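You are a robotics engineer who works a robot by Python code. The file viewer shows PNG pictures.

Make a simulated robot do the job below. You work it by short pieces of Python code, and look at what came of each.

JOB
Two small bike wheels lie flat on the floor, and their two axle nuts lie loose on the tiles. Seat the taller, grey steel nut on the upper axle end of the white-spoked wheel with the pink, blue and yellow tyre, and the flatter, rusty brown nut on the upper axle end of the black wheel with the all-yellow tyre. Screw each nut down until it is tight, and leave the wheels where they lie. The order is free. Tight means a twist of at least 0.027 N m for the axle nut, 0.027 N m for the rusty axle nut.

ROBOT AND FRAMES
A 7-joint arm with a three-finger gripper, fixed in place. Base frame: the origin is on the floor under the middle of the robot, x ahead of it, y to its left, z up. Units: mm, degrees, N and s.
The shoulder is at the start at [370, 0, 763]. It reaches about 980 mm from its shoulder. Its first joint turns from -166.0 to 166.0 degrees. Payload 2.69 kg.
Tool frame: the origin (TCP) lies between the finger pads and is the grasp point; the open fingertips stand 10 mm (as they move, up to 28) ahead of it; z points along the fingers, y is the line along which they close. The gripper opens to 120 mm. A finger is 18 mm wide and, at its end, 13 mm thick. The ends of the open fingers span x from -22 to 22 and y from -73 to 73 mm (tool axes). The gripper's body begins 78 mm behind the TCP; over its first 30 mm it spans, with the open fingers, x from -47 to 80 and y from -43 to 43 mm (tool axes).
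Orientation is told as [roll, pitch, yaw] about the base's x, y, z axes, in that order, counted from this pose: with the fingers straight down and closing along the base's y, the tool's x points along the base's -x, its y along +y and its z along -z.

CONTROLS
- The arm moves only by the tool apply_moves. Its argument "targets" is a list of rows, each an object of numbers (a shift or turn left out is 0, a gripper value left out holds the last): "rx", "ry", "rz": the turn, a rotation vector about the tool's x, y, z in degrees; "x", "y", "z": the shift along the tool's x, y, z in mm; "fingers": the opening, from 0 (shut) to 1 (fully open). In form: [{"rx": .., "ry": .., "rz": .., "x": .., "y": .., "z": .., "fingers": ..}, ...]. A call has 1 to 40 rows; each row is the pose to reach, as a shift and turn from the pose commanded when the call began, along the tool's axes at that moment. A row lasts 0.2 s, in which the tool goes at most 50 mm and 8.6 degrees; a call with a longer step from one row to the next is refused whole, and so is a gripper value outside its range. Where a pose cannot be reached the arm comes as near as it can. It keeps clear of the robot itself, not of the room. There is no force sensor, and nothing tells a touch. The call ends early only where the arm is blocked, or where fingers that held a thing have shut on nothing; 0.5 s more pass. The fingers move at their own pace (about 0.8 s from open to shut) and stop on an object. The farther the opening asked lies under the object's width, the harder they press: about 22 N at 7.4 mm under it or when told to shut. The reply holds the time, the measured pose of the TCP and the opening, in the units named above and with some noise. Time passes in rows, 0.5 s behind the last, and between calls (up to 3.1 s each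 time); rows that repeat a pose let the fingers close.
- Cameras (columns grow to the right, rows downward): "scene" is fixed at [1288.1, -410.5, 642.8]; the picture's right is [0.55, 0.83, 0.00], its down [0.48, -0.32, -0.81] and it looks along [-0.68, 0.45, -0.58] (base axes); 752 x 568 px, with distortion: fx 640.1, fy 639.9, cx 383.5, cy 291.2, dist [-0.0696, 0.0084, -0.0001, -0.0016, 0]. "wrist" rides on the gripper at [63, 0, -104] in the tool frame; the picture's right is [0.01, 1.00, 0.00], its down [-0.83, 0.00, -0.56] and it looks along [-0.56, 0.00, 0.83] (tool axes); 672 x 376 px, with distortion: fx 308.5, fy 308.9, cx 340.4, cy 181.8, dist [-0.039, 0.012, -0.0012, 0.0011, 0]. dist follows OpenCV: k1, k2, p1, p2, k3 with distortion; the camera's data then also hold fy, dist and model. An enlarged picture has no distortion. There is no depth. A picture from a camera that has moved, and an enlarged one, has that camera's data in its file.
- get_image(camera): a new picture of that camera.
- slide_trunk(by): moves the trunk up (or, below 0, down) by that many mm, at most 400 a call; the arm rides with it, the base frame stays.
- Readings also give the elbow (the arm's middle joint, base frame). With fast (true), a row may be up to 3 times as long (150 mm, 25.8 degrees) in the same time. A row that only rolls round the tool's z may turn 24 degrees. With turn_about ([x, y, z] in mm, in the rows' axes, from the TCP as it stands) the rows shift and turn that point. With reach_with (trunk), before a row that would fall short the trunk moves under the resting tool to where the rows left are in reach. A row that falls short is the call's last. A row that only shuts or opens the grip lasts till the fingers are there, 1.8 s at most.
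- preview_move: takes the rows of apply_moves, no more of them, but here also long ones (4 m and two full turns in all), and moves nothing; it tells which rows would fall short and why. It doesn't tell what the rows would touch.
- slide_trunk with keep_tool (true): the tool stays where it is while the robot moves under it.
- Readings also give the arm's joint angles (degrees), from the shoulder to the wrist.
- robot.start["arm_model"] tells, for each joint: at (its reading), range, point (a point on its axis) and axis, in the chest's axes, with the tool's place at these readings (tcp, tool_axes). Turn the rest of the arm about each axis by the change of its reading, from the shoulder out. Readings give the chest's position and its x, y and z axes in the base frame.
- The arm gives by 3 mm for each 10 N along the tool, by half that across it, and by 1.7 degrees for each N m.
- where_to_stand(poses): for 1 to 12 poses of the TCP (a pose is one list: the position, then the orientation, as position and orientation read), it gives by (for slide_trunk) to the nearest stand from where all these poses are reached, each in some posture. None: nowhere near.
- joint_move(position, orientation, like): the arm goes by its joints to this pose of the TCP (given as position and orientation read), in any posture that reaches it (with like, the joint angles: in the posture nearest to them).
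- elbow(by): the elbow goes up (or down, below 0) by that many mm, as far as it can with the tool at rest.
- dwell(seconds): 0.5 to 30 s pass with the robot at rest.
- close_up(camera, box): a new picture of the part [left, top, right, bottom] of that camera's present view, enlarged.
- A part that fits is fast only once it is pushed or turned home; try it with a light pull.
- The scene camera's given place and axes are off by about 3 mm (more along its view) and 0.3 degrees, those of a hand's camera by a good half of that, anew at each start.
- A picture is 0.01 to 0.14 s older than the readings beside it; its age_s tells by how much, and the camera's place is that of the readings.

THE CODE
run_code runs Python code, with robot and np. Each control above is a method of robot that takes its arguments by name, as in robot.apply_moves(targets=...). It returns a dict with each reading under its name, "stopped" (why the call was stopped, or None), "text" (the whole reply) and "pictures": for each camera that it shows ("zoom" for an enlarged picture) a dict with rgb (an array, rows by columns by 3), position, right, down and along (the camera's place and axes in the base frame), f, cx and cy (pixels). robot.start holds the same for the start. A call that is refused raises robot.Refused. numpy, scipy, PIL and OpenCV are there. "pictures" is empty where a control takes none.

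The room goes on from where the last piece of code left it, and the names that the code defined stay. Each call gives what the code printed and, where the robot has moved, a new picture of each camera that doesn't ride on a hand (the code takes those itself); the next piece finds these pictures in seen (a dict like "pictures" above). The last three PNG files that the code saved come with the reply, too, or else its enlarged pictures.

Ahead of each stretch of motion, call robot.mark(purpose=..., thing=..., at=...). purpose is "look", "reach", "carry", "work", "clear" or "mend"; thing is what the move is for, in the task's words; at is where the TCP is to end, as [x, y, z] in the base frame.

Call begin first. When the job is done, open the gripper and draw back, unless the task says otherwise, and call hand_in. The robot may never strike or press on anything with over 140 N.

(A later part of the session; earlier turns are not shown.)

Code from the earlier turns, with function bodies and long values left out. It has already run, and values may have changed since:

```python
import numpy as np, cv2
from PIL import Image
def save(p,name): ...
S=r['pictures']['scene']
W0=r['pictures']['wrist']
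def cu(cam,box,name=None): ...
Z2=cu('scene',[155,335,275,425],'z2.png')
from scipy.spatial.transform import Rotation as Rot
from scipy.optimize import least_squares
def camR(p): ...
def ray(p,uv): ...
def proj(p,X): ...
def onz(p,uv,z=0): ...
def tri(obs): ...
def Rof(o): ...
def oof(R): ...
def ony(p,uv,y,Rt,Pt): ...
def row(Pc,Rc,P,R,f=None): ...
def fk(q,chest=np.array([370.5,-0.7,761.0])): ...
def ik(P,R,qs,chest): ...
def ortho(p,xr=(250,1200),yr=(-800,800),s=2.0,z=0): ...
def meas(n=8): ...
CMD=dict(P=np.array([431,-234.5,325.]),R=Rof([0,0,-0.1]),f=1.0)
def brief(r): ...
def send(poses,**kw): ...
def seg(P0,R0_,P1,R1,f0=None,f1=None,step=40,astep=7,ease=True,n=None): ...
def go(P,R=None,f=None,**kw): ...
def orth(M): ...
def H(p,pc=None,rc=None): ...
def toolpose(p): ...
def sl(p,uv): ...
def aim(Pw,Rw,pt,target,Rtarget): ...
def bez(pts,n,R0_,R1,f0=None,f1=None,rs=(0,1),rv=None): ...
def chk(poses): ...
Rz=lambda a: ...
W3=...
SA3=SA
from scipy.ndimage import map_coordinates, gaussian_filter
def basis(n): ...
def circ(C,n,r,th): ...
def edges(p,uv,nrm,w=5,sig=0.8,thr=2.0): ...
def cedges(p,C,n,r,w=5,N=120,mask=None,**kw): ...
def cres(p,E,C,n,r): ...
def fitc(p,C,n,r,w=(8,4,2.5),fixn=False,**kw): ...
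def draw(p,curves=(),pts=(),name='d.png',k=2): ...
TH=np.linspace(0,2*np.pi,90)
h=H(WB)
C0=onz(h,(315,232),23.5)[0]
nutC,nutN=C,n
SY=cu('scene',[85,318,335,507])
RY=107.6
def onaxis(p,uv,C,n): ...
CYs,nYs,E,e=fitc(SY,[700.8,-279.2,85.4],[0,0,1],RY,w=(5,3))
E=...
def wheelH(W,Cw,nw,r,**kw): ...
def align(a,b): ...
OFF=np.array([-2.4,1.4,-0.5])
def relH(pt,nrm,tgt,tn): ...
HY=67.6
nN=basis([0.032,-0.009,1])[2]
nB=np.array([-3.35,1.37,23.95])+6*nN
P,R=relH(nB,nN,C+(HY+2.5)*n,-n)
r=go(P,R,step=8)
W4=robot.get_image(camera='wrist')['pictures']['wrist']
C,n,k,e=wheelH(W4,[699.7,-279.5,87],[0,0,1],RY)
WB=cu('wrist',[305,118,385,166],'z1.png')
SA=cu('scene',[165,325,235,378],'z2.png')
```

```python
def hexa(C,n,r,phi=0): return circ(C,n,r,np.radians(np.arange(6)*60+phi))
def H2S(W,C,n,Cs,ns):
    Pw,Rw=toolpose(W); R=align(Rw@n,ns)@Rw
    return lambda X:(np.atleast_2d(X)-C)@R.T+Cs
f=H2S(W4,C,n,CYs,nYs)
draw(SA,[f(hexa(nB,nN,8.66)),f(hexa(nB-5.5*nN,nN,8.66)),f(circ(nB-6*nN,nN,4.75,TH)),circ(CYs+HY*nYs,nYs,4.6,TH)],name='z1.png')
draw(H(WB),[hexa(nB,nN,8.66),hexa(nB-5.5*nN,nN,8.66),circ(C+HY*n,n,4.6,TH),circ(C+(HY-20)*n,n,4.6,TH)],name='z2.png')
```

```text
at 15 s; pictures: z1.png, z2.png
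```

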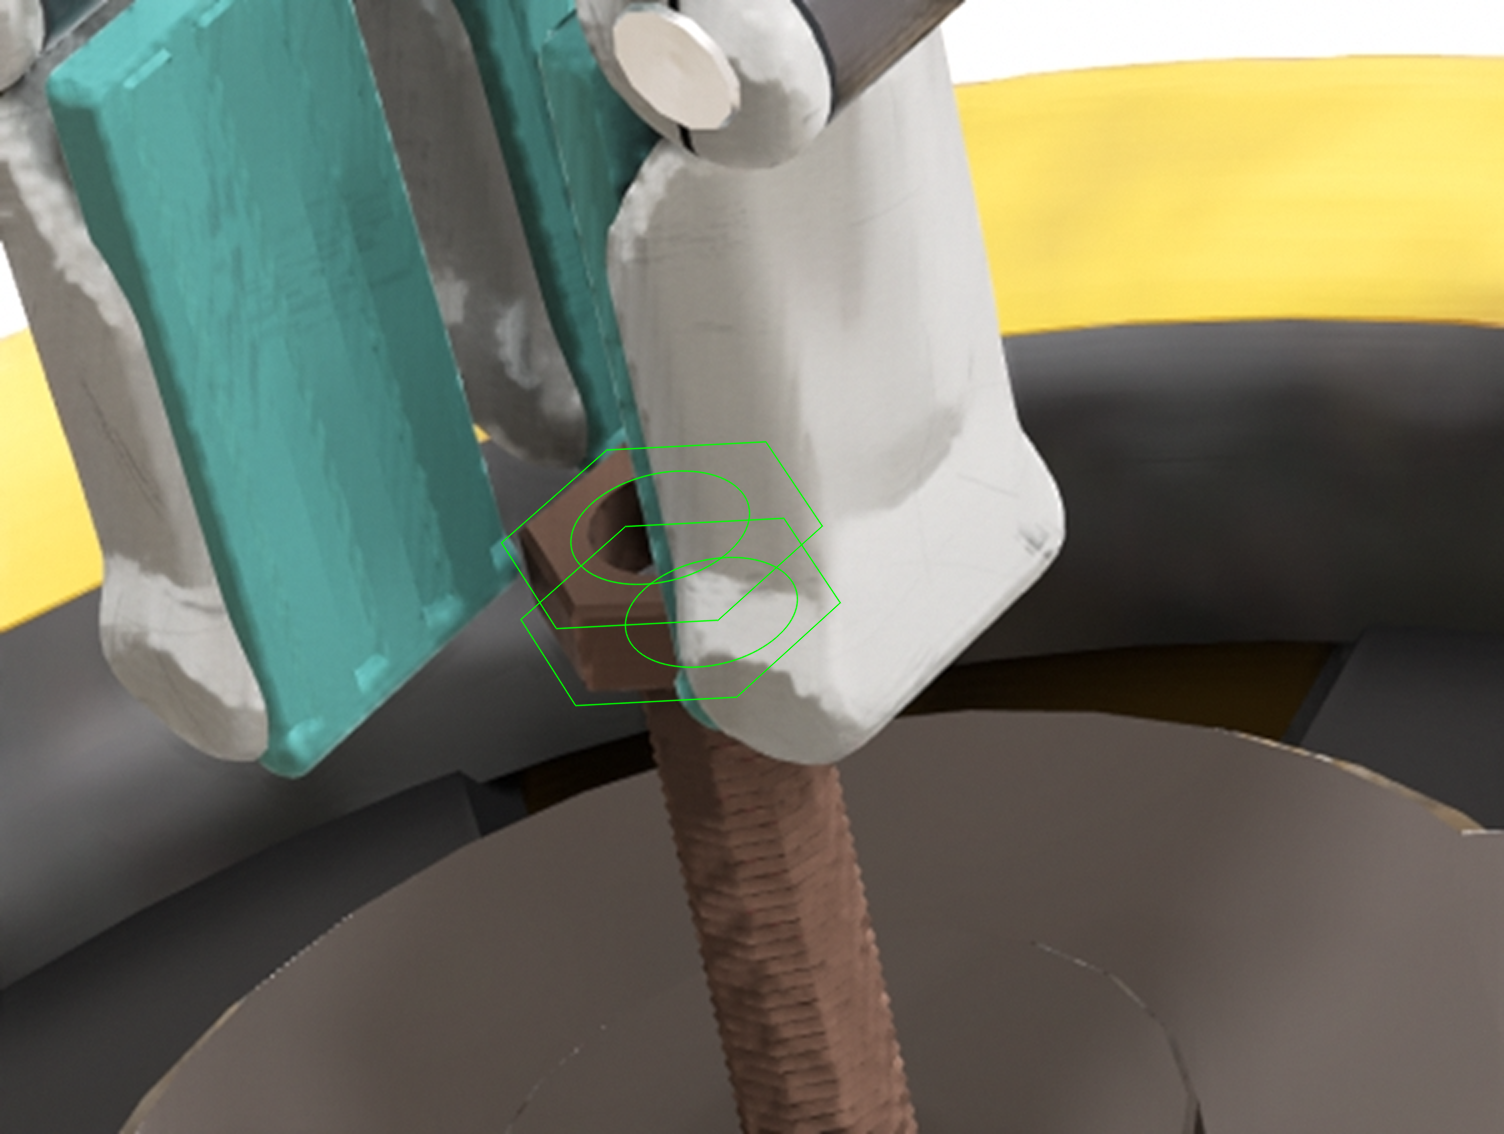

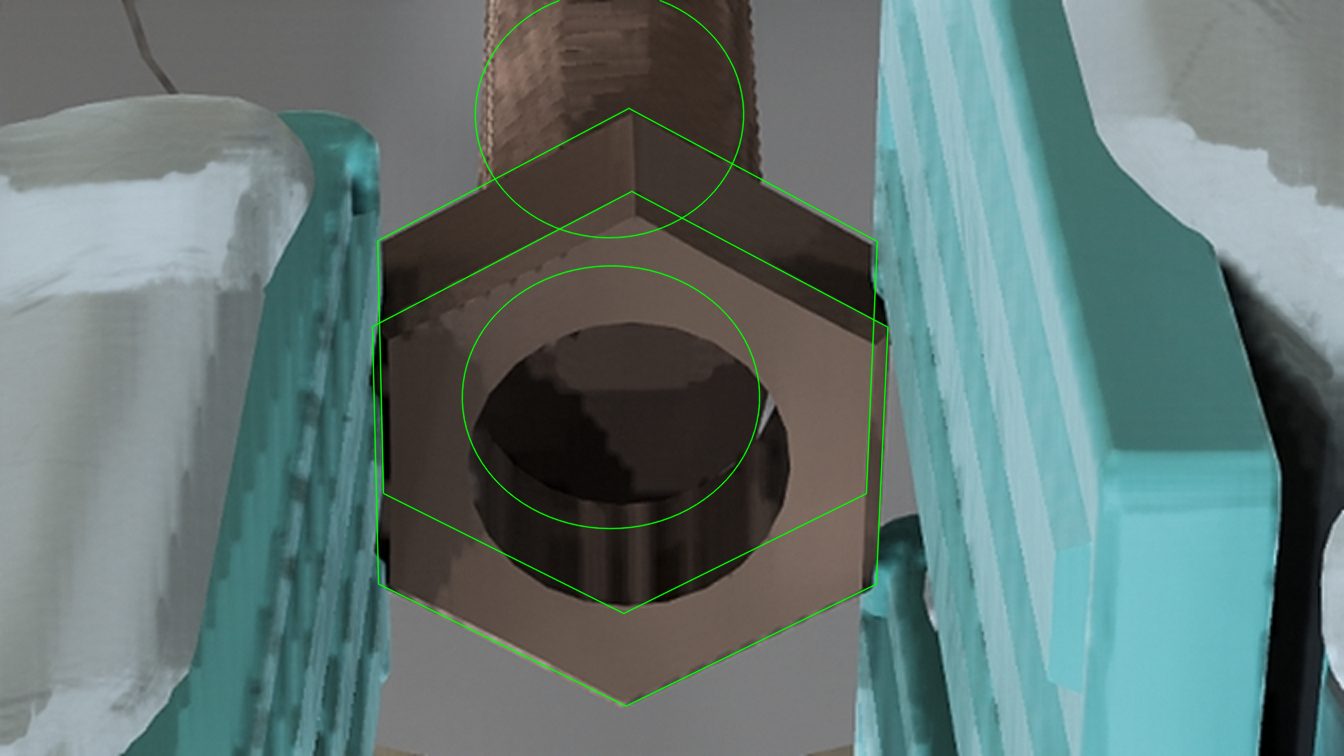

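```python
def fix(p):
    q=dict(p); q['cx']=p['cx']-.5; q['cy']=p['cy']-.5; return q
for box in ([170,0,560,220],[180,0,540,203],[100,0,600,280]):
    Wz=cu('wrist',box)
    for g in (lambda x:x,fix):
        C,n,k,e=wheelH(g(Wz),[699.7,-279.5,87],[0,0,1],RY); print(C,n,k,e,'tip',C+HY*n)
C,n,k,e=wheelH(fix(W4),[699.7,-279.5,87],[0,0,1],RY); print(C,n,k,e,'tip',C+HY*n)
W4b=robot.get_image(camera='wrist')['pictures']['wrist']
C,n,k,e=wheelH(fix(W4b),[699.7,-279.5,87],[0,0,1],RY); print(C,n,k,e,'tip',C+HY*n)
Pw,Rw=toolpose(W4); print(Pw,oof(Rw),Rw.T@[0,0,1], W4['age_s'],WB['age_s'],SA['age_s'])
print({k:v for k,v in Wz.items() if k!='rgb'}); print({k:v for k,v in W4.items() if k!='rgb'})
print({k:v for k,v in SA.items() if k!='rgb'}); print({k:v for k,v in SY.items() if k!='rgb'})
```

```text
[-1.901  1.032 98.738] [-0.026  0.001 -1.   ] 131 0.028765943304856458 tip [-3.655  1.107 31.161]
[-2.034  1.138 98.63 ] [-0.025 -0.    -1.   ] 131 0.01952013489811482 tip [-3.733  1.105 31.051]
[-1.65   0.894 98.737] [-0.023 -0.001 -1.   ] 82 0.048439789763327815 tip [-3.229  0.84  31.156]
[-1.464  0.937 98.645] [-0.018 -0.003 -1.   ] 83 0.028370268702693758 tip [-2.655  0.731 31.056]
[-1.857  0.938 98.751] [-0.025  0.001 -1.   ] 130 0.01258750700703758 tip [-3.579  0.987 31.173]
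[-1.915  1.023 98.619] [-0.023 -0.002 -1.   ] 131 0.026055931674741503 tip [-3.446  0.873 31.036]
[-2.22   1.034 98.614] [-0.03  -0.003 -1.   ] 136 0.01293340917902541 tip [-4.28   0.852 31.046]
[-2.311  1.055 98.593] [-0.032 -0.002 -0.999] 136 0.013532788420336948 tip [-4.459  0.893 31.027]
[ 700.471 -280.274  187.211] [  0.226  -1.696 119.949] [-0.03   0.004 -1.   ] 0.122 0.122 0.115
{'position': array([ 733.8, -337.3,  289.3]), 'right': array([-0.863, -0.505,  0.005]), 'down': array([-0.409,  0.705,  0.58 ]), 'along': array([-0.296,  0.499, -0.815]), 'f': 403.8, 'cx': 323.9, 'cy': 244.6, 'age_s': 0.122}
{'position': array([ 733.8, -337.3,  289.3]), 'right': array([-0.863, -0.505,  0.005]), 'down': array([-0.409,  0.705,  0.58 ]), 'along': array([-0.296,  0.499, -0.815]), 'f': 308.5, 'cx': 340.4, 'cy': 181.8, 'fy': 308.9, 'dist': array([-0.039,  0.012, -0.001,  0.001,  0.   ]), 'model': 'radial', 'age_s': 0.122}
{'position': array([1288.1, -410.5,  642.8]), 'right': array([0.554, 0.833, 0.   ]), 'down': array([ 0.483, -0.321, -0.815]), 'along': array([-0.678,  0.451, -0.58 ]), 'f': 6755.3, 'cx': 2323.6, 'cy': -357.9, 'age_s': 0.115}
{'position': array([1288.1, -410.5,  642.8]), 'right': array([0.554, 0.833, 0.   ]), 'down': array([ 0.483, -0.321, -0.815]), 'along': array([-0.678,  0.451, -0.58 ]), 'f': 1872.2, 'cx': 892.4, 'cy': -78.4, 'age_s': 0.109}
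at 15 s; pictures: 112_zoom.png, 113_zoom.png, 114_zoom.png
```

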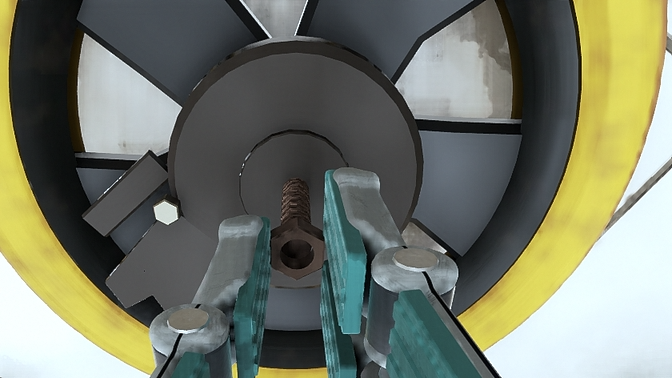

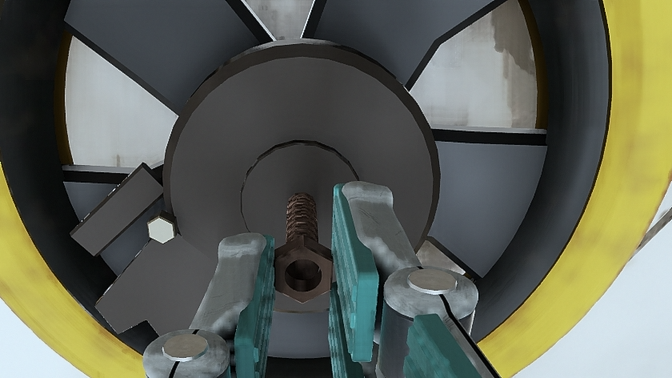

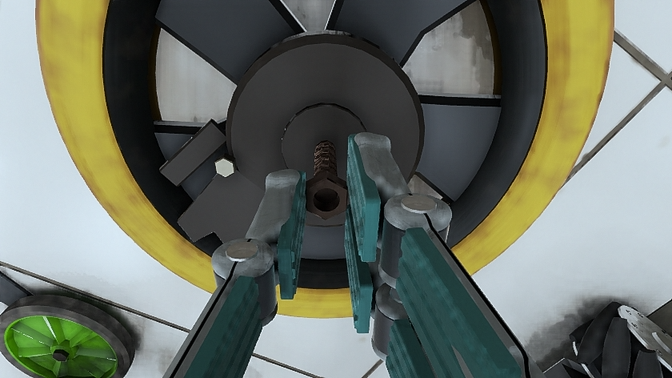

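```python
def edges(p,uv,nrm,w=5,sig=0.8,thr=2.0):
    im=np.stack([gaussian_filter(p['rgb'][...,k].astype(float),sig) for k in range(3)],-1)
    s=np.arange(-w,w+.01,0.25); out=[]
    Hh,Ww=im.shape[:2]
    for q,n in zip(uv,nrm):
        pts=q+s[:,None]*n
        if pts.min()<1 or pts[:,0].max()>Ww-2 or pts[:,1].max()>Hh-2: continue
        v=np.stack([map_coordinates(im[...,k],[pts[:,1],pts[:,0]],order=1) for k in range(3)],1)
        g=gaussian_filter(np.linalg.norm(np.gradient(v,0.25,axis=0),axis=1),2); i=g.argmax()
        if 1<i<len(s)-2 and g[i]>thr:
            den=g[i-1]-2*g[i]+g[i+1]; o=0.5*(g[i-1]-g[i+1])/den if den<0 else 0
            out.append(pts[i]+0.25*o*n)
    return np.array(out).reshape(-1,2)
CYw=np.array([699.7,-279.5,87])
def lookY(show=True):
    Wz=cu('wrist',[100,0,600,280]); Pw,Rw=toolpose(Wz)
    C,n,k,e=wheelH(Wz,CYw,[0,0,1],RY); C2,n2,_,e2=wheelH(Wz,CYw,[0,0,1],RY,fixn=True)
    if show: print('pose',Pw,oof(Rw),'tipH free',C+HY*n,n,'fixed',C2+HY*n2,n2,k,round(e,2),round(e2,2))
    return C2,n2,Wz
lookY()
P=CMD['P']+CMD['R']@np.array([-0.45,-0.25,0])
robot.mark(purpose='carry',thing='rusty axle nut',at=(P-[0,0,3]).tolist())
r=send([(P-[0,0,0.5],CMD['R'],None),(P-[0,0,1.8],CMD['R'],None),(P-[0,0,3],CMD['R'],None)]); brief(r)
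lookY()
WB=cu('wrist',[305,118,385,166],'z1.png')
SA=cu('scene',[165,325,235,378],'z2.png')
print(fitc(H(WB),nutC,nutN,4.75)[:2])
```

```text
pose [ 700.471 -280.274  187.211] [  0.226  -1.696 119.949] tipH free [-3.524  0.985 31.176] [-0.025  0.001 -1.   ] fixed [-4.139  1.4   31.147] [-0.03   0.004 -1.   ] 129 0.08 0.1
t 15.9 pos [700.4, -282.1, 184.8] ori [0.3, -1.6, 120.1] w 15.3 q [46.5, 75.5, 7.4, 102.4, -62.1, 7.9, -102.6] stop None | cmd [ 699.733 -279.781  185.463] [  0.63   -1.443 119.956]
pose [ 700.45  -278.323  185.979] [  0.287  -1.581 119.977] tipH free [-2.197  1.943 30.264] [-0.025  0.001 -1.   ] fixed [-2.512  2.474 30.247] [-0.028  0.005 -1.   ] 132 0.06 0.1
(array([-3.469,  1.372, 24.137]), array([ 0.029, -0.013,  1.   ]))
at 16 s; pictures: scene, z1.png, z2.png
```

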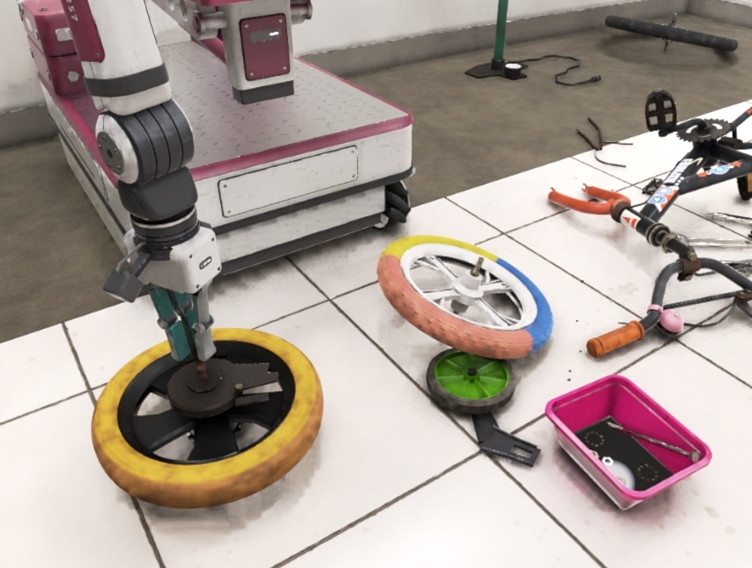

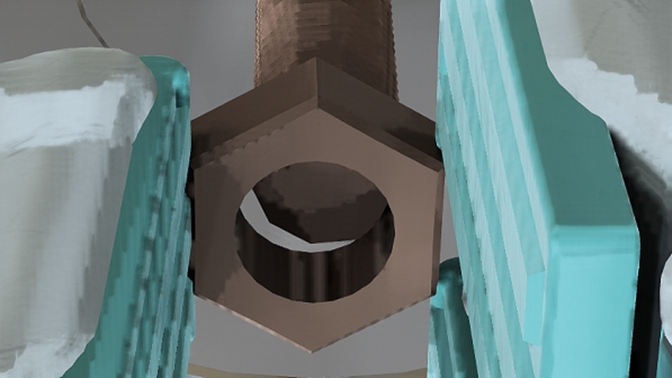

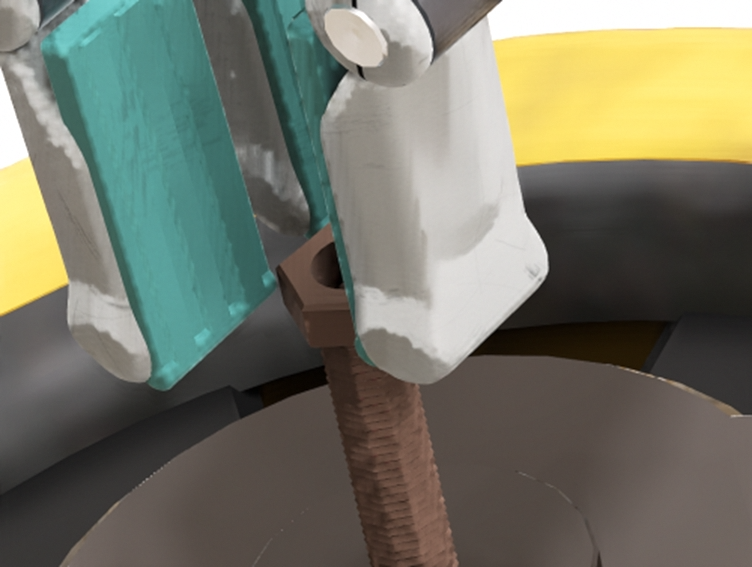

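```python
P=CMD['P']+CMD['R']@np.array([0.9,0.55,0])+[0,0,0.6]
robot.mark(purpose='work',thing='rusty axle nut',at=P.tolist())
r=send([(P,CMD['R'],None)]); brief(r)
lookY()
WB=cu('wrist',[305,118,385,166],'z1.png')
SA=cu('scene',[165,325,235,378],'z2.png')
print(fitc(H(WB),nutC,nutN,4.75)[:2])
```

```text
t 16.4 pos [700.4, -281.5, 185.0] ori [0.3, -1.6, 120.1] w 15.3 q [47.0, 75.6, 7.7, 102.2, -62.2, 8.2, -103.0] stop None | cmd [ 699.705 -280.835  186.046] [  0.63   -1.443 119.956]
pose [ 700.762 -281.538  185.722] [  0.293  -1.619 119.921] tipH free [-2.078  1.765 29.905] [-0.012  0.013 -1.   ] fixed [-4.362  0.807 29.819] [-0.028  0.005 -1.   ] 134 0.08 0.21
(array([-3.478,  1.374, 24.088]), array([ 0.036, -0.01 ,  0.999]))
at 16 s; pictures: scene, z1.png, z2.png
```

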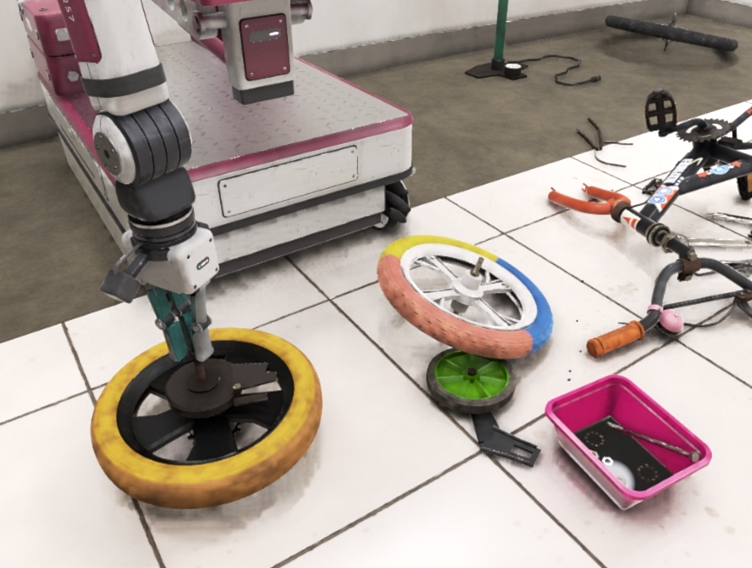

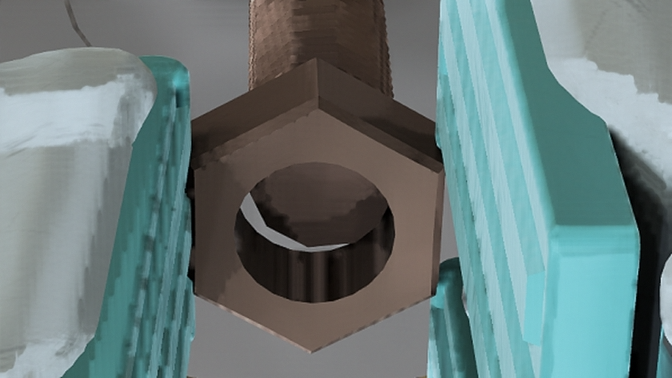

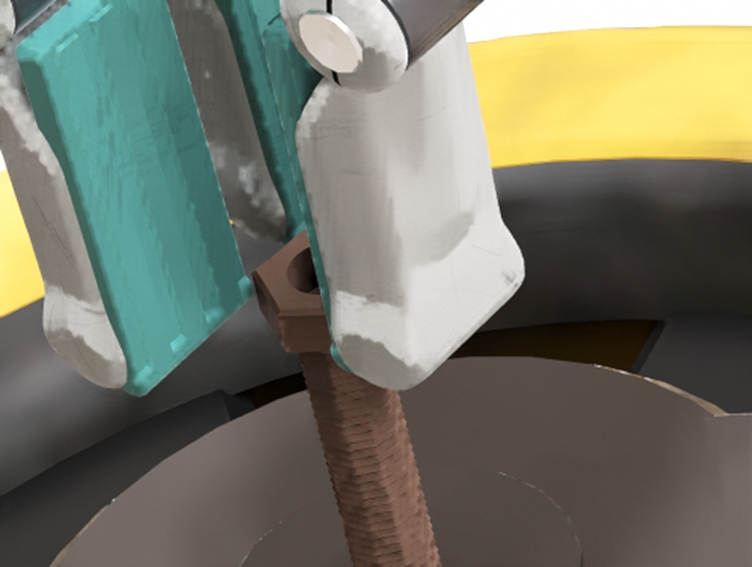

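```python
WH=cu('wrist',[324,133,362,155]); 
im=WH['rgb'].astype(float); Image.fromarray((255*(im/255)**0.6).astype(np.uint8)).resize((1344,756),Image.BICUBIC).save('z1.png')
SB=cu('scene',[180,342,224,375],'z2.png')
SY2=cu('scene',[85,318,335,507],'z3.png')
C,n,E,e=fitc(SY2,CYs,nYs,RY,w=(8,4,2),N=240); print(C,n,e,C+HY*n, 'was',fitc(SY,CYs,nYs,RY,w=(8,4,2),N=240)[:2])
print(fitc(H(WH),nutC,nutN,4.75)[:2])
```

```text
[ 700.317 -280.54    85.398] [-0.013 -0.016  1.   ] 0.07399482767332026 [ 699.465 -281.623  152.984] was (array([ 700.776, -279.208,   85.396]), array([-0.008, -0.001,  1.   ]))
(array([-3.407,  1.382, 23.979]), array([ 0.039, -0.01 ,  0.999]))
at 16 s; pictures: z1.png, z2.png, z3.png
```

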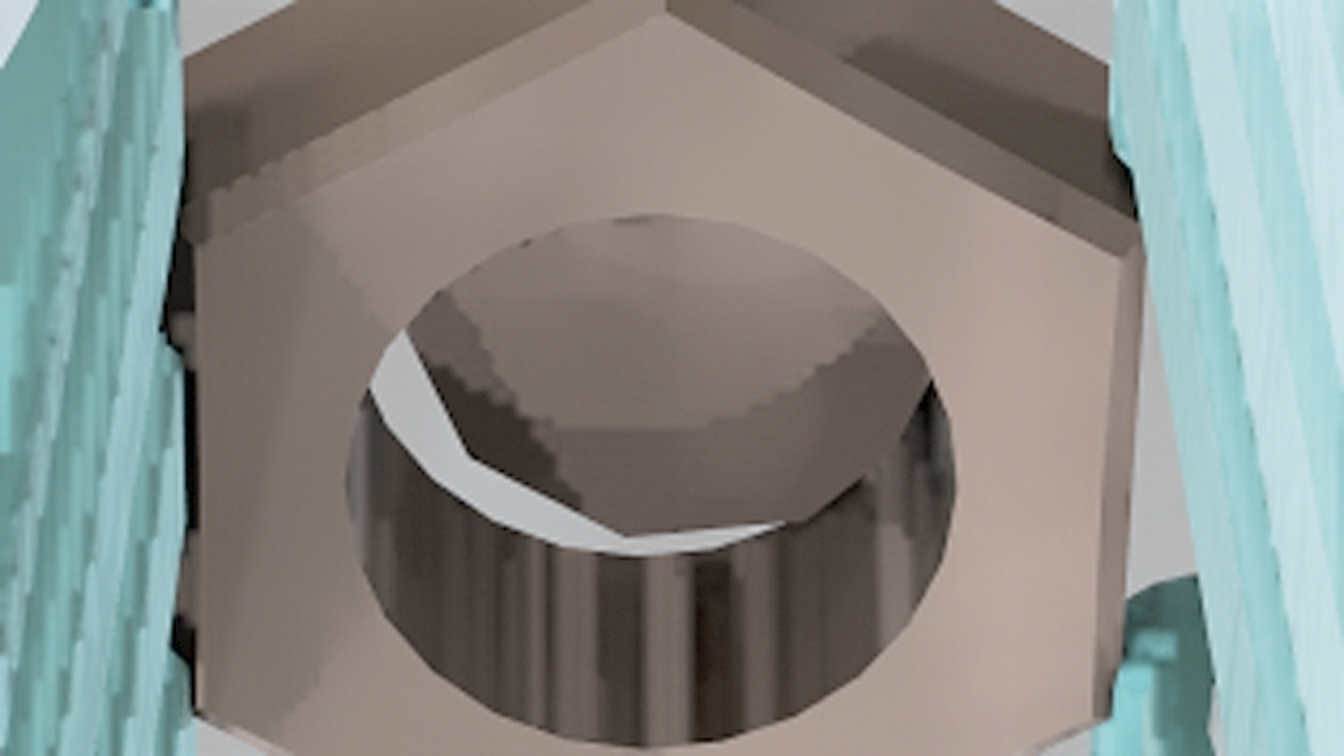

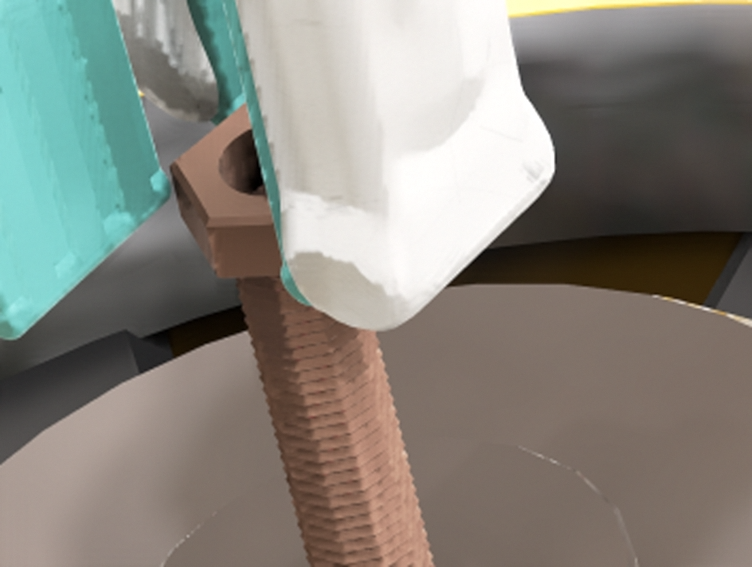

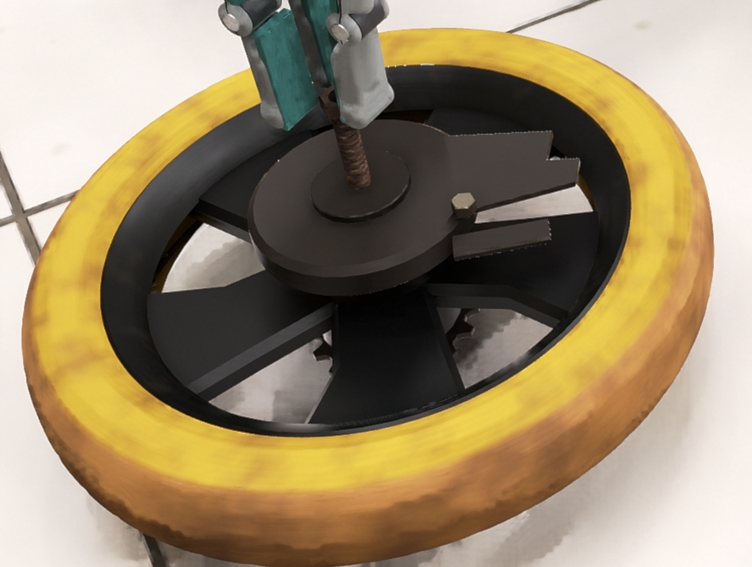

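```python
CYs,nYs=fitc(SY,CYs,nYs,RY,w=(8,4,2),N=240)[:2]
def wheelS(name=None):
    p=cu('scene',[85,318,335,507],name); C,n,E,e=fitc(p,CYs,nYs,RY,w=(12,5,2),N=240)
    print('wheel shift',C-CYs,'tilt',n-nYs,'tip shift',C+HY*n-CYs-HY*nYs,round(e,2)); return C,n
nN=basis([0.036,-0.01,1])[2]; nB=np.array([-3.42,1.37,24.03])+6*nN
piv=nB-OFF
X0=CMD['P']+CMD['R']@piv; AXY=X0[:2]+[0,1.2]; print(X0,AXY)
poses=[]
for i in range(1,17):
    R=Rz(-7.5*i)@CMD['R']; u=min(1,i/3)
    X=np.r_[X0[:2]*(1-u)+AXY*u, X0[2]-0.3*u-0.35*i/16]
    poses.append((X-R@piv,R,None))
if chk(poses):
    robot.mark(purpose='work',thing='rusty axle nut',at=poses[-1][0].tolist())
    r=send(poses); brief(r); lookY(); wheelS('z3.png')
    WB=cu('wrist',[305,118,385,166],'z1.png')
    SA=cu('scene',[165,325,235,378],'z2.png')
    print(fitc(H(WB),nutC,nutN,4.75)[:2])
```

```text
[ 698.708 -279.596  155.551] [ 698.708 -278.396]
n 16 max step 0.40126048848244783 7.500000000000013
every row is in reach
t 20.0 pos [697.8, -281.2, 184.2] ori [0.9, -1.6, 0.0] w 15.3 q [42.8, 75.1, 1.8, 104.2, -5.0, 0.1, -37.3] stop None | cmd [ 697.135 -278.64   185.396] [ 0.63  -1.443 -0.044]
pose [ 697.84  -281.558  185.085] [ 0.908 -1.576 -0.18 ] tipH free [-3.377  1.95  28.51 ] [-0.023  0.011 -1.   ] fixed [-4.033  2.511 28.475] [-0.027  0.016 -0.999] 132 0.06 0.11
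wheel shift [-0.25  -0.45  -0.048] tilt [-0.002 -0.005 -0.   ] tip shift [-0.367 -0.809 -0.051] 0.07
(array([-3.457,  1.379, 23.98 ]), array([ 0.043, -0.009,  0.999]))
at 20 s; pictures: scene, z3.png, z1.png, z2.png
```

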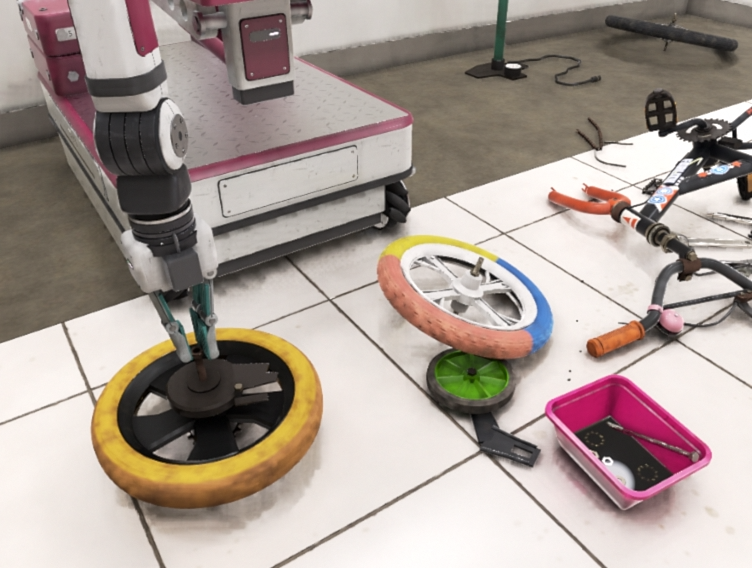

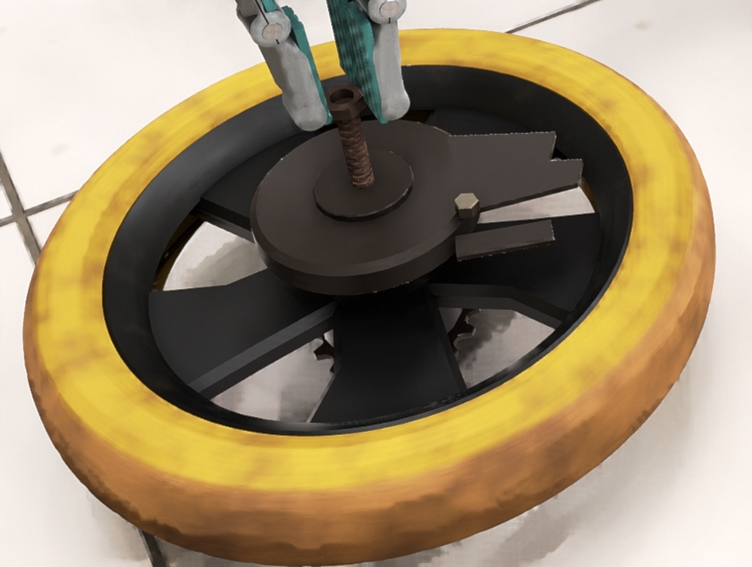

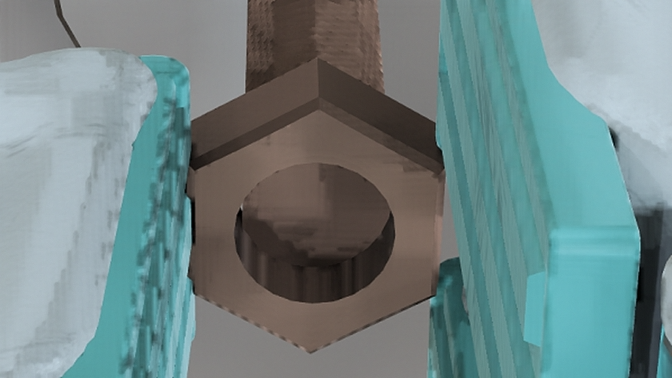

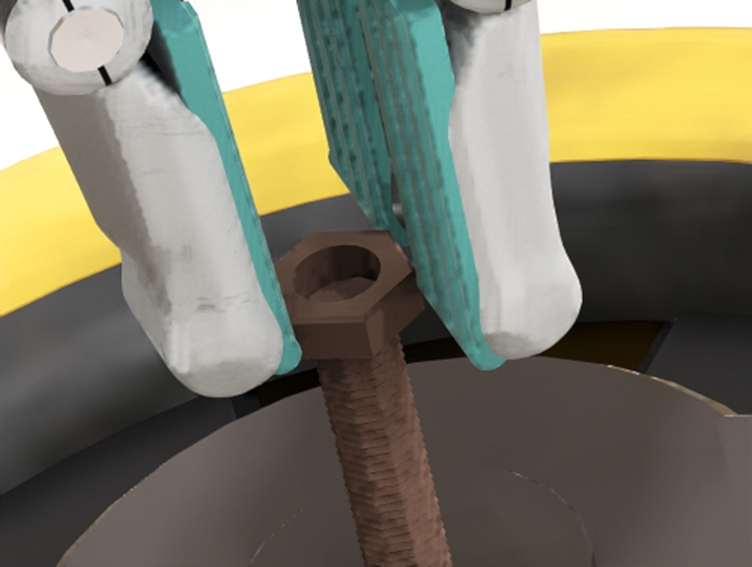

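```python
def twist(deg,dz,dxy=(0,0),astep=8.4,lead=0.0):
    n=int(np.ceil(abs(deg)/astep)); X0=CMD['P']+CMD['R']@piv; poses=[]
    for i in range(1,n+1):
        R=Rz(-deg*i/n)@CMD['R']; u=min(1,i/3)
        X=X0+np.r_[np.array(dxy)*u,-lead*u-dz*i/n]; poses.append((X-R@piv,R,None))
    return poses
poses=twist(180,1.0,(0.2,0.4),lead=1.3)
if chk(poses):
    robot.mark(purpose='work',thing='rusty axle nut',at=poses[-1][0].tolist())
    r=send(poses); brief(r); lookY(); wheelS('z3.png')
    WB=cu('wrist',[305,118,385,166],'z1.png')
    SA=cu('scene',[165,325,235,378],'z2.png')
    print(fitc(H(WB),nutC,nutN,4.75)[:2])
```

```text
n 22 max step 0.6069844886761604 8.181818181818205
every row is in reach
t 24.8 pos [702.2, -280.0, 180.7] ori [0.2, -1.4, -179.9] w 15.3 q [27.1, 76.9, -14.0, 102.4, 80.5, 12.9, 68.9] stop None | cmd [ 700.48  -277.751  183.096] [  0.63   -1.443 179.956]
pose [ 702.49  -278.862  182.192] [   0.134   -1.506 -179.897] tipH free [-3.459  0.727 26.241] [-0.024 -0.001 -1.   ] fixed [-3.785  1.214 26.221] [-0.026  0.002 -1.   ] 128 0.06 0.08
wheel shift [-0.037 -0.026 -0.026] tilt [ 0. -0.  0.] tip shift [-0.029 -0.053 -0.026] 0.07
(array([-3.493,  1.379, 24.05 ]), array([ 0.041, -0.01 ,  0.999]))
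at 25 s; pictures: scene, z3.png, z1.png, z2.png
```

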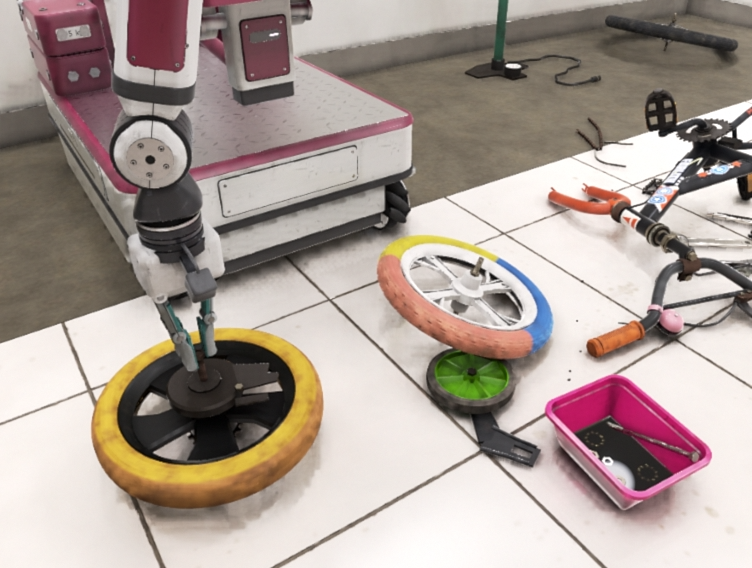

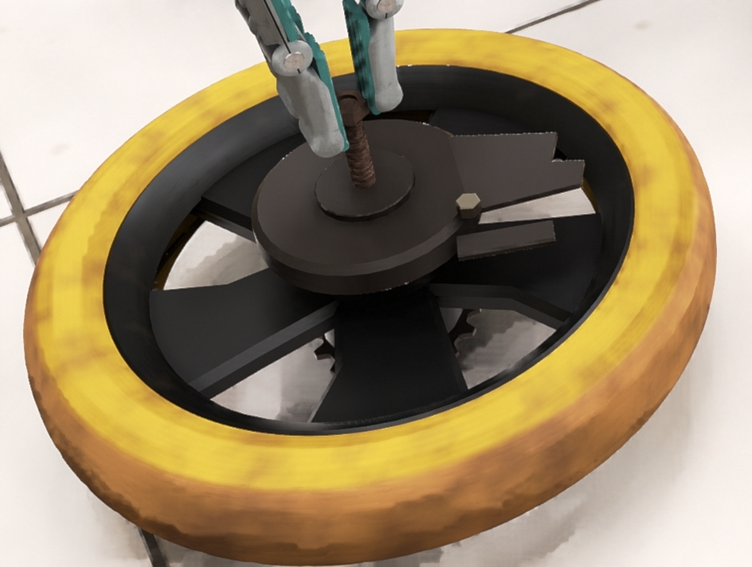

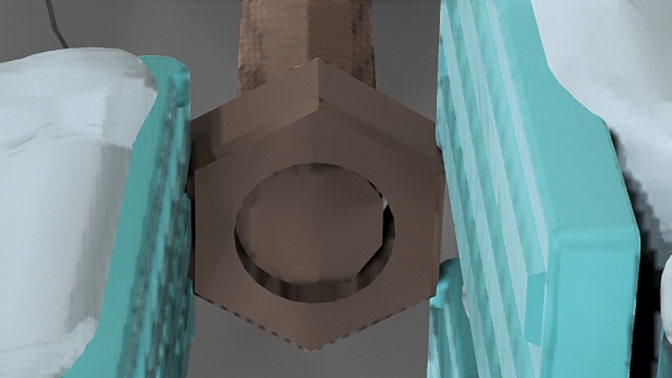

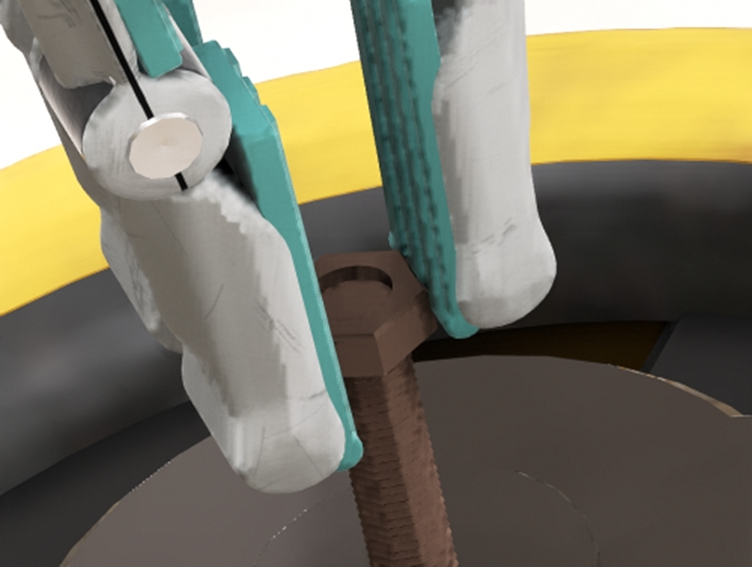

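```python
P=CMD['P']-[0,0,3]
robot.mark(purpose='work',thing='rusty axle nut',at=P.tolist())
r=go(P,step=1.6); brief(r); lookY(); wheelS()
WB=cu('wrist',[305,118,385,166],'z1.png')
SA=cu('scene',[165,325,235,378],'z2.png')
print(fitc(H(WB),nutC,nutN,4.75)[:2])
```

```text
t 25.5 pos [701.4, -279.6, 178.7] ori [0.0, -1.6, -179.7] w 15.3 q [27.3, 77.4, -13.7, 102.1, 80.6, 12.7, 68.6] stop None | cmd [ 700.48  -277.751  180.096] [  0.63   -1.443 179.956]
pose [ 701.819 -279.314  177.909] [   0.084   -1.434 -179.685] tipH free [-3.131  0.801 22.942] [-0.023 -0.002 -1.   ] fixed [-3.382  1.268 22.921] [-0.025  0.001 -1.   ] 129 0.07 0.07
wheel shift [-0.03   0.    -0.013] tilt [ 0. -0.  0.] tip shift [-0.024 -0.002 -0.013] 0.07
(array([-2.208,  1.305, 20.819]), array([-0.035, -0.164,  0.986]))
at 26 s; pictures: scene, z1.png, z2.png
```

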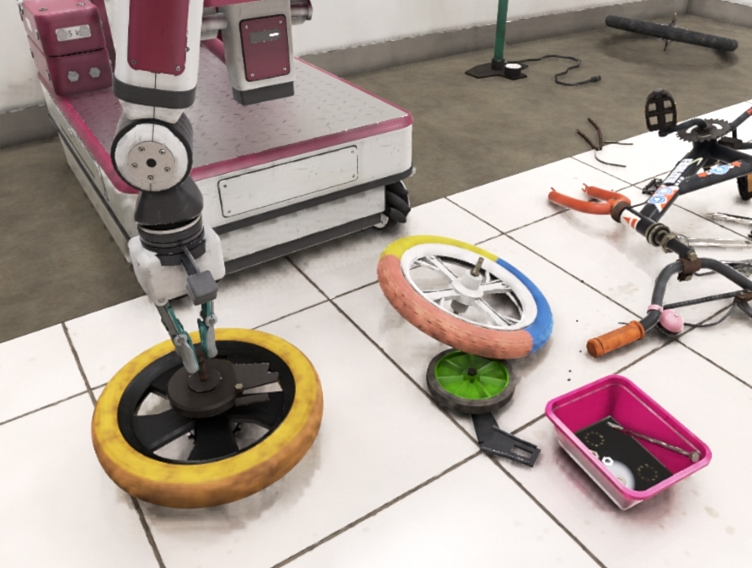

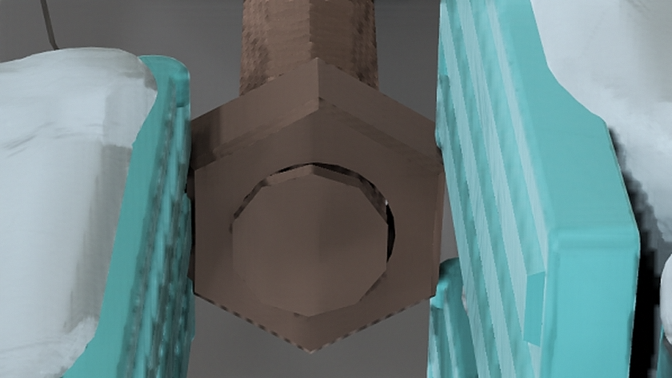

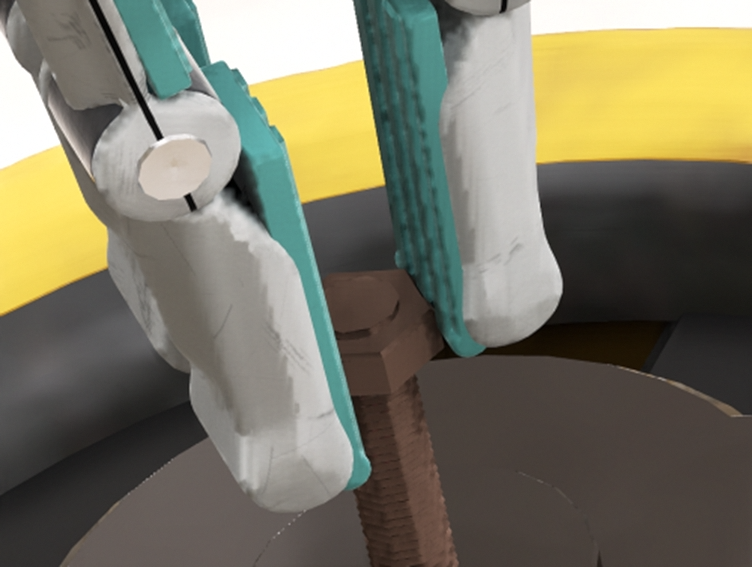

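```python
robot.mark(purpose='carry',thing='rusty axle nut',at=[699,-279,150])
for i in range(6):
    r=send(twist(-50,5.0 if i<5 else 4.0))
    C,n,Wz=lookY(False); tz=(C+HY*n)[2]; free=31.1-(188.45-CMD['P'][2])
    print(i,'depth',round(30.1-tz,2),'lag',round(tz-free,2),r['joint angles'],r['width']); Cs,ns=wheelS()
    if tz-free>1.6 or np.linalg.norm(ns-nYs)>0.025 or r['stopped']: break
brief(r)
WB=cu('wrist',[280,100,410,200],'z1.png')
SA=cu('scene',[160,335,250,403],'z2.png')
```

```text
0 depth 12.13 lag 0.22 [37.5, 76.5, -1.9, 102.6, 68.3, 0.9, 23.5] 15.3
wheel shift [ 0.58  -0.48   0.024] tilt [ 0.007 -0.005  0.   ] tip shift [ 1.04  -0.844  0.025] 0.07
1 depth 17.62 lag -0.27 [40.6, 77.2, 1.0, 103.0, 41.2, -1.8, -1.4] 15.3
wheel shift [-0.054  0.035 -0.038] tilt [0. 0. 0.] tip shift [-0.037  0.048 -0.038] 0.07
2 depth 22.65 lag -0.29 [41.8, 77.8, 1.5, 102.6, 14.2, -2.0, -25.8] 15.3
wheel shift [-0.128  0.35  -0.   ] tilt [-0.001  0.004 -0.   ] tip shift [-0.207  0.622 -0.001] 0.07
3 depth 27.21 lag 0.14 [43.0, 78.6, 2.1, 100.7, -12.4, 0.7, -50.6] 15.3
wheel shift [-0.043  0.031 -0.01 ] tilt [-0.  0. -0.] tip shift [-0.064  0.056 -0.01 ] 0.07
4 depth 32.13 lag 0.22 [44.1, 79.6, 3.7, 98.7, -37.9, 4.0, -75.6] 15.3
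wheel shift [-0.022 -0.008 -0.023] tilt [ 0. -0.  0.] tip shift [-0.005 -0.019 -0.023] 0.07
5 depth 35.93 lag 0.42 [45.7, 80.3, 6.5, 97.9, -62.2, 7.4, -102.5] 15.3
wheel shift [ 0.3   -0.81  -0.003] tilt [ 0.004 -0.009 -0.   ] tip shift [ 0.577 -1.438 -0.005] 0.07
t 35.6 pos [701.6, -281.7, 150.3] ori [0.6, -1.6, 120.2] w 15.3 q [45.7, 80.3, 6.5, 97.9, -62.2, 7.4, -102.5] stop None | cmd [ 699.905 -279.235  151.096] [  0.63   -1.443 119.956]
at 36 s; pictures: scene, z1.png, z2.png
```

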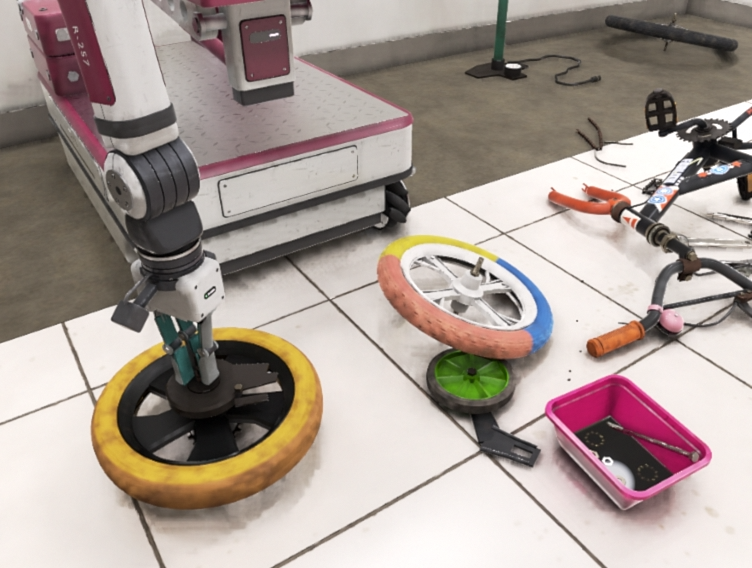

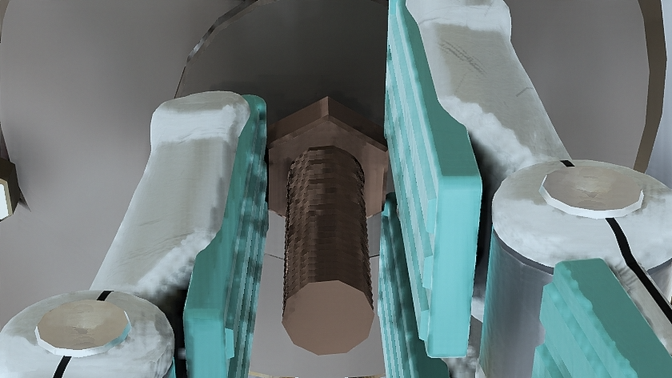

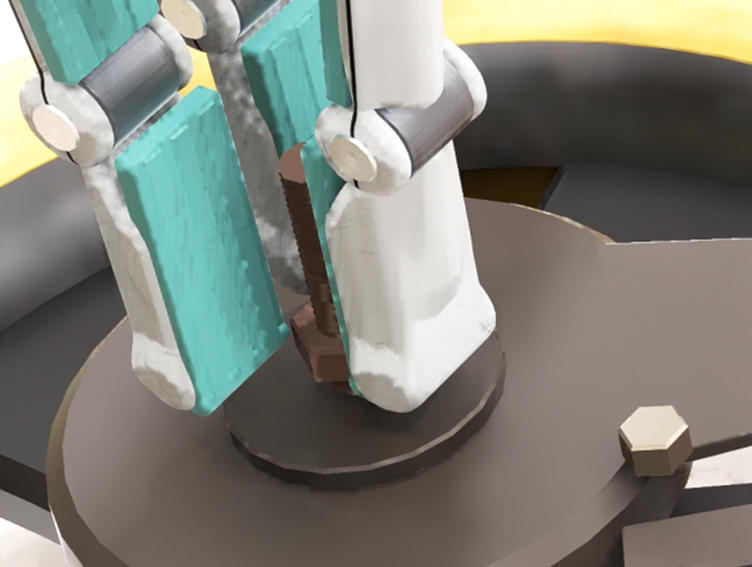

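```python
# washer top: circle on the axis, unknown height and radius (far edge + near top edge by hand)
E=np.array([(206,292),(222,262),(240,243),(365,215),(392,228),(411,252),(415,272),(400,306),(372,331),(335,349),(290,354),(250,348),(220,328)],float)
s=least_squares(lambda x:cres(Z2,E,CYs+x[0]*nYs,nYs,x[1]),[26,21]); print('washer',s.x,s.fun, 'seat depth',HY-s.x[0])
def stateY(r):
    C,n,Wz=lookY(False); tz=(C+HY*n)[2]; free=31.1-(188.45-CMD['P'][2])
    print('depth',round(30.1-tz,2),'lag',round(tz-free,2),'ori',oof(toolpose(Wz)[1]),r['joint angles'],r['width'],r['stopped']); return wheelS()
P=CMD['P']+[-0.2,0.5,-3.5]
robot.mark(purpose='carry',thing='rusty axle nut',at=P.tolist())
r=go(P,step=2); stateY(r)
WB=cu('wrist',[280,100,410,200],'z1.png')
SA=cu('scene',[160,335,250,403],'z2.png')
```

```text
washer [25.775 19.902] [-0.973 -2.024  0.21   2.872  0.981 -0.144  0.947  1.017  1.696  3.011 -0.945 -2.373 -4.279] seat depth 41.82502515233388
depth 37.52 lag 2.33 ori [  0.54   -1.527 119.943] [45.4, 80.6, 6.2, 97.8, -62.2, 6.9, -102.2] 15.3 None
wheel shift [-0.166  0.064 -0.042] tilt [-0.001 -0.    -0.   ] tip shift [-0.2    0.047 -0.043] 0.07
at 36 s; pictures: scene, z1.png, z2.png
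```

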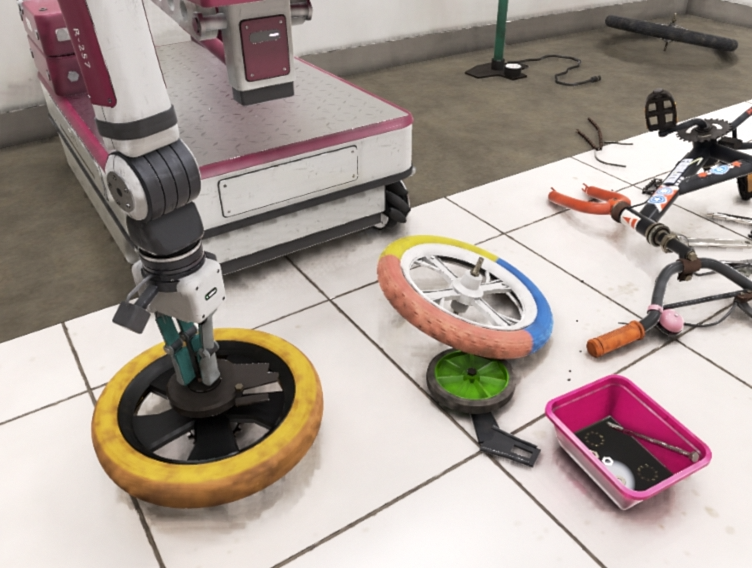

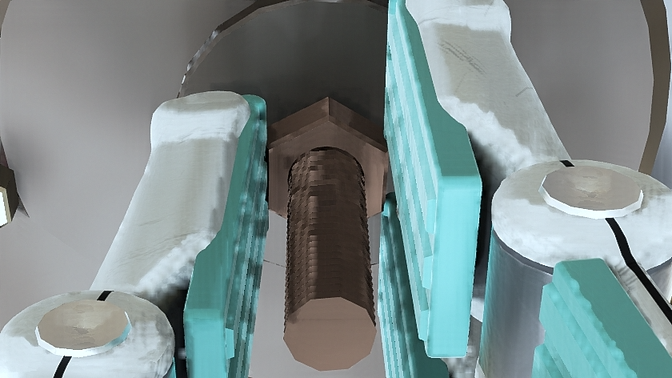

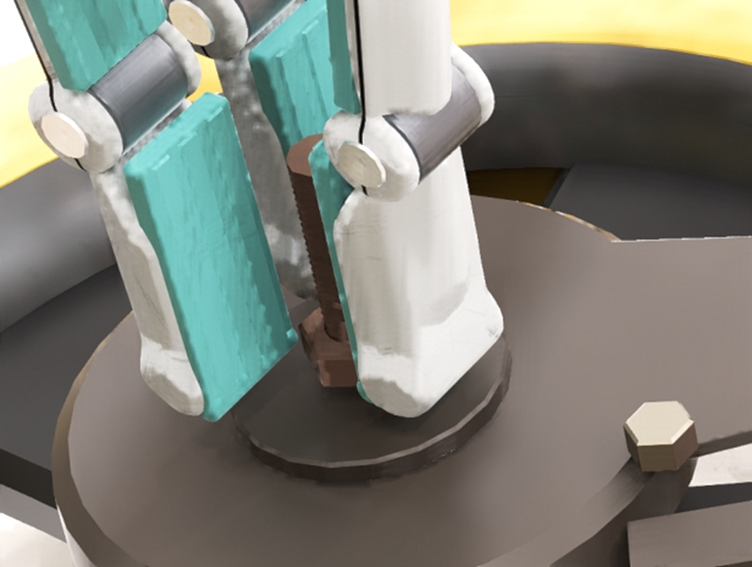

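```python
def polar(p,C,n,h,rs,N=1440):
    th=np.linspace(0,2*np.pi,N,endpoint=False); g=np.log(p['rgb'].astype(np.float32).mean(2)+8)
    return np.array([map_coordinates(g,proj(p,circ(C+h*n,n,r_,th))[:,::-1].T,order=1,mode='nearest') for r_ in rs])
def spin(A,B,lim=40):
    def d(X):
        G=gaussian_filter(X,(0,2),order=(0,1),mode='wrap'); return np.tanh(G/0.03)
    a,b=d(A),d(B); c=np.fft.irfft((np.fft.rfft(b,axis=1)*np.conj(np.fft.rfft(a,axis=1))).sum(0)); N=len(c)
    k=np.r_[-int(lim*N/360):int(lim*N/360)]; i=k[c[k].argmax()]; o=0.5*(c[i-1]-c[i+1])/(c[i-1]-2*c[i]+c[i+1])
    return round((i+o)*360/N,2), round(c[i]/np.sqrt((a*a).sum()*(b*b).sum()),2)
RSY=np.arange(44,80,1.0); POL0=polar(SY,CYs,nYs,23,RSY)
def wheelS(name=None):
    p=cu('scene',[85,318,335,507],name); C,n,E,e=fitc(p,CYs,nYs,RY,w=(12,5,2),N=240)
    print('  wheel foot shift',(C-85*n-CYs+85*nYs)[:2],'tilt',(n-nYs)[:2],'tip shift',C+HY*n-CYs-HY*nYs,'spin',spin(POL0,polar(p,C,n,23,RSY))); return C,n
wheelS()
robot.mark(purpose='work',thing='rusty axle nut',at=CMD['P'].tolist())
r=send(twist(180,0.5)); stateY(r)
WB=cu('wrist',[280,100,410,200],'z1.png')
SA=cu('scene',[160,335,250,403],'z2.png')
```

```text
wheel foot shift [-0.12   0.084] tilt [-0.001 -0.   ] tip shift [-0.199  0.046 -0.041] spin (np.float64(0.0), np.float32(0.67))
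depth 38.18 lag 2.18 ori [  0.812  -1.551 -59.977] [41.6, 80.1, 1.5, 100.6, 25.1, -2.8, -6.6] 15.3 None
  wheel foot shift [-0.051  0.03 ] tilt [ 0.001 -0.009] tip shift [ 0.165 -1.353  0.012] spin (np.float64(-0.03), np.float32(0.61))
at 41 s; pictures: scene, z1.png, z2.png
```

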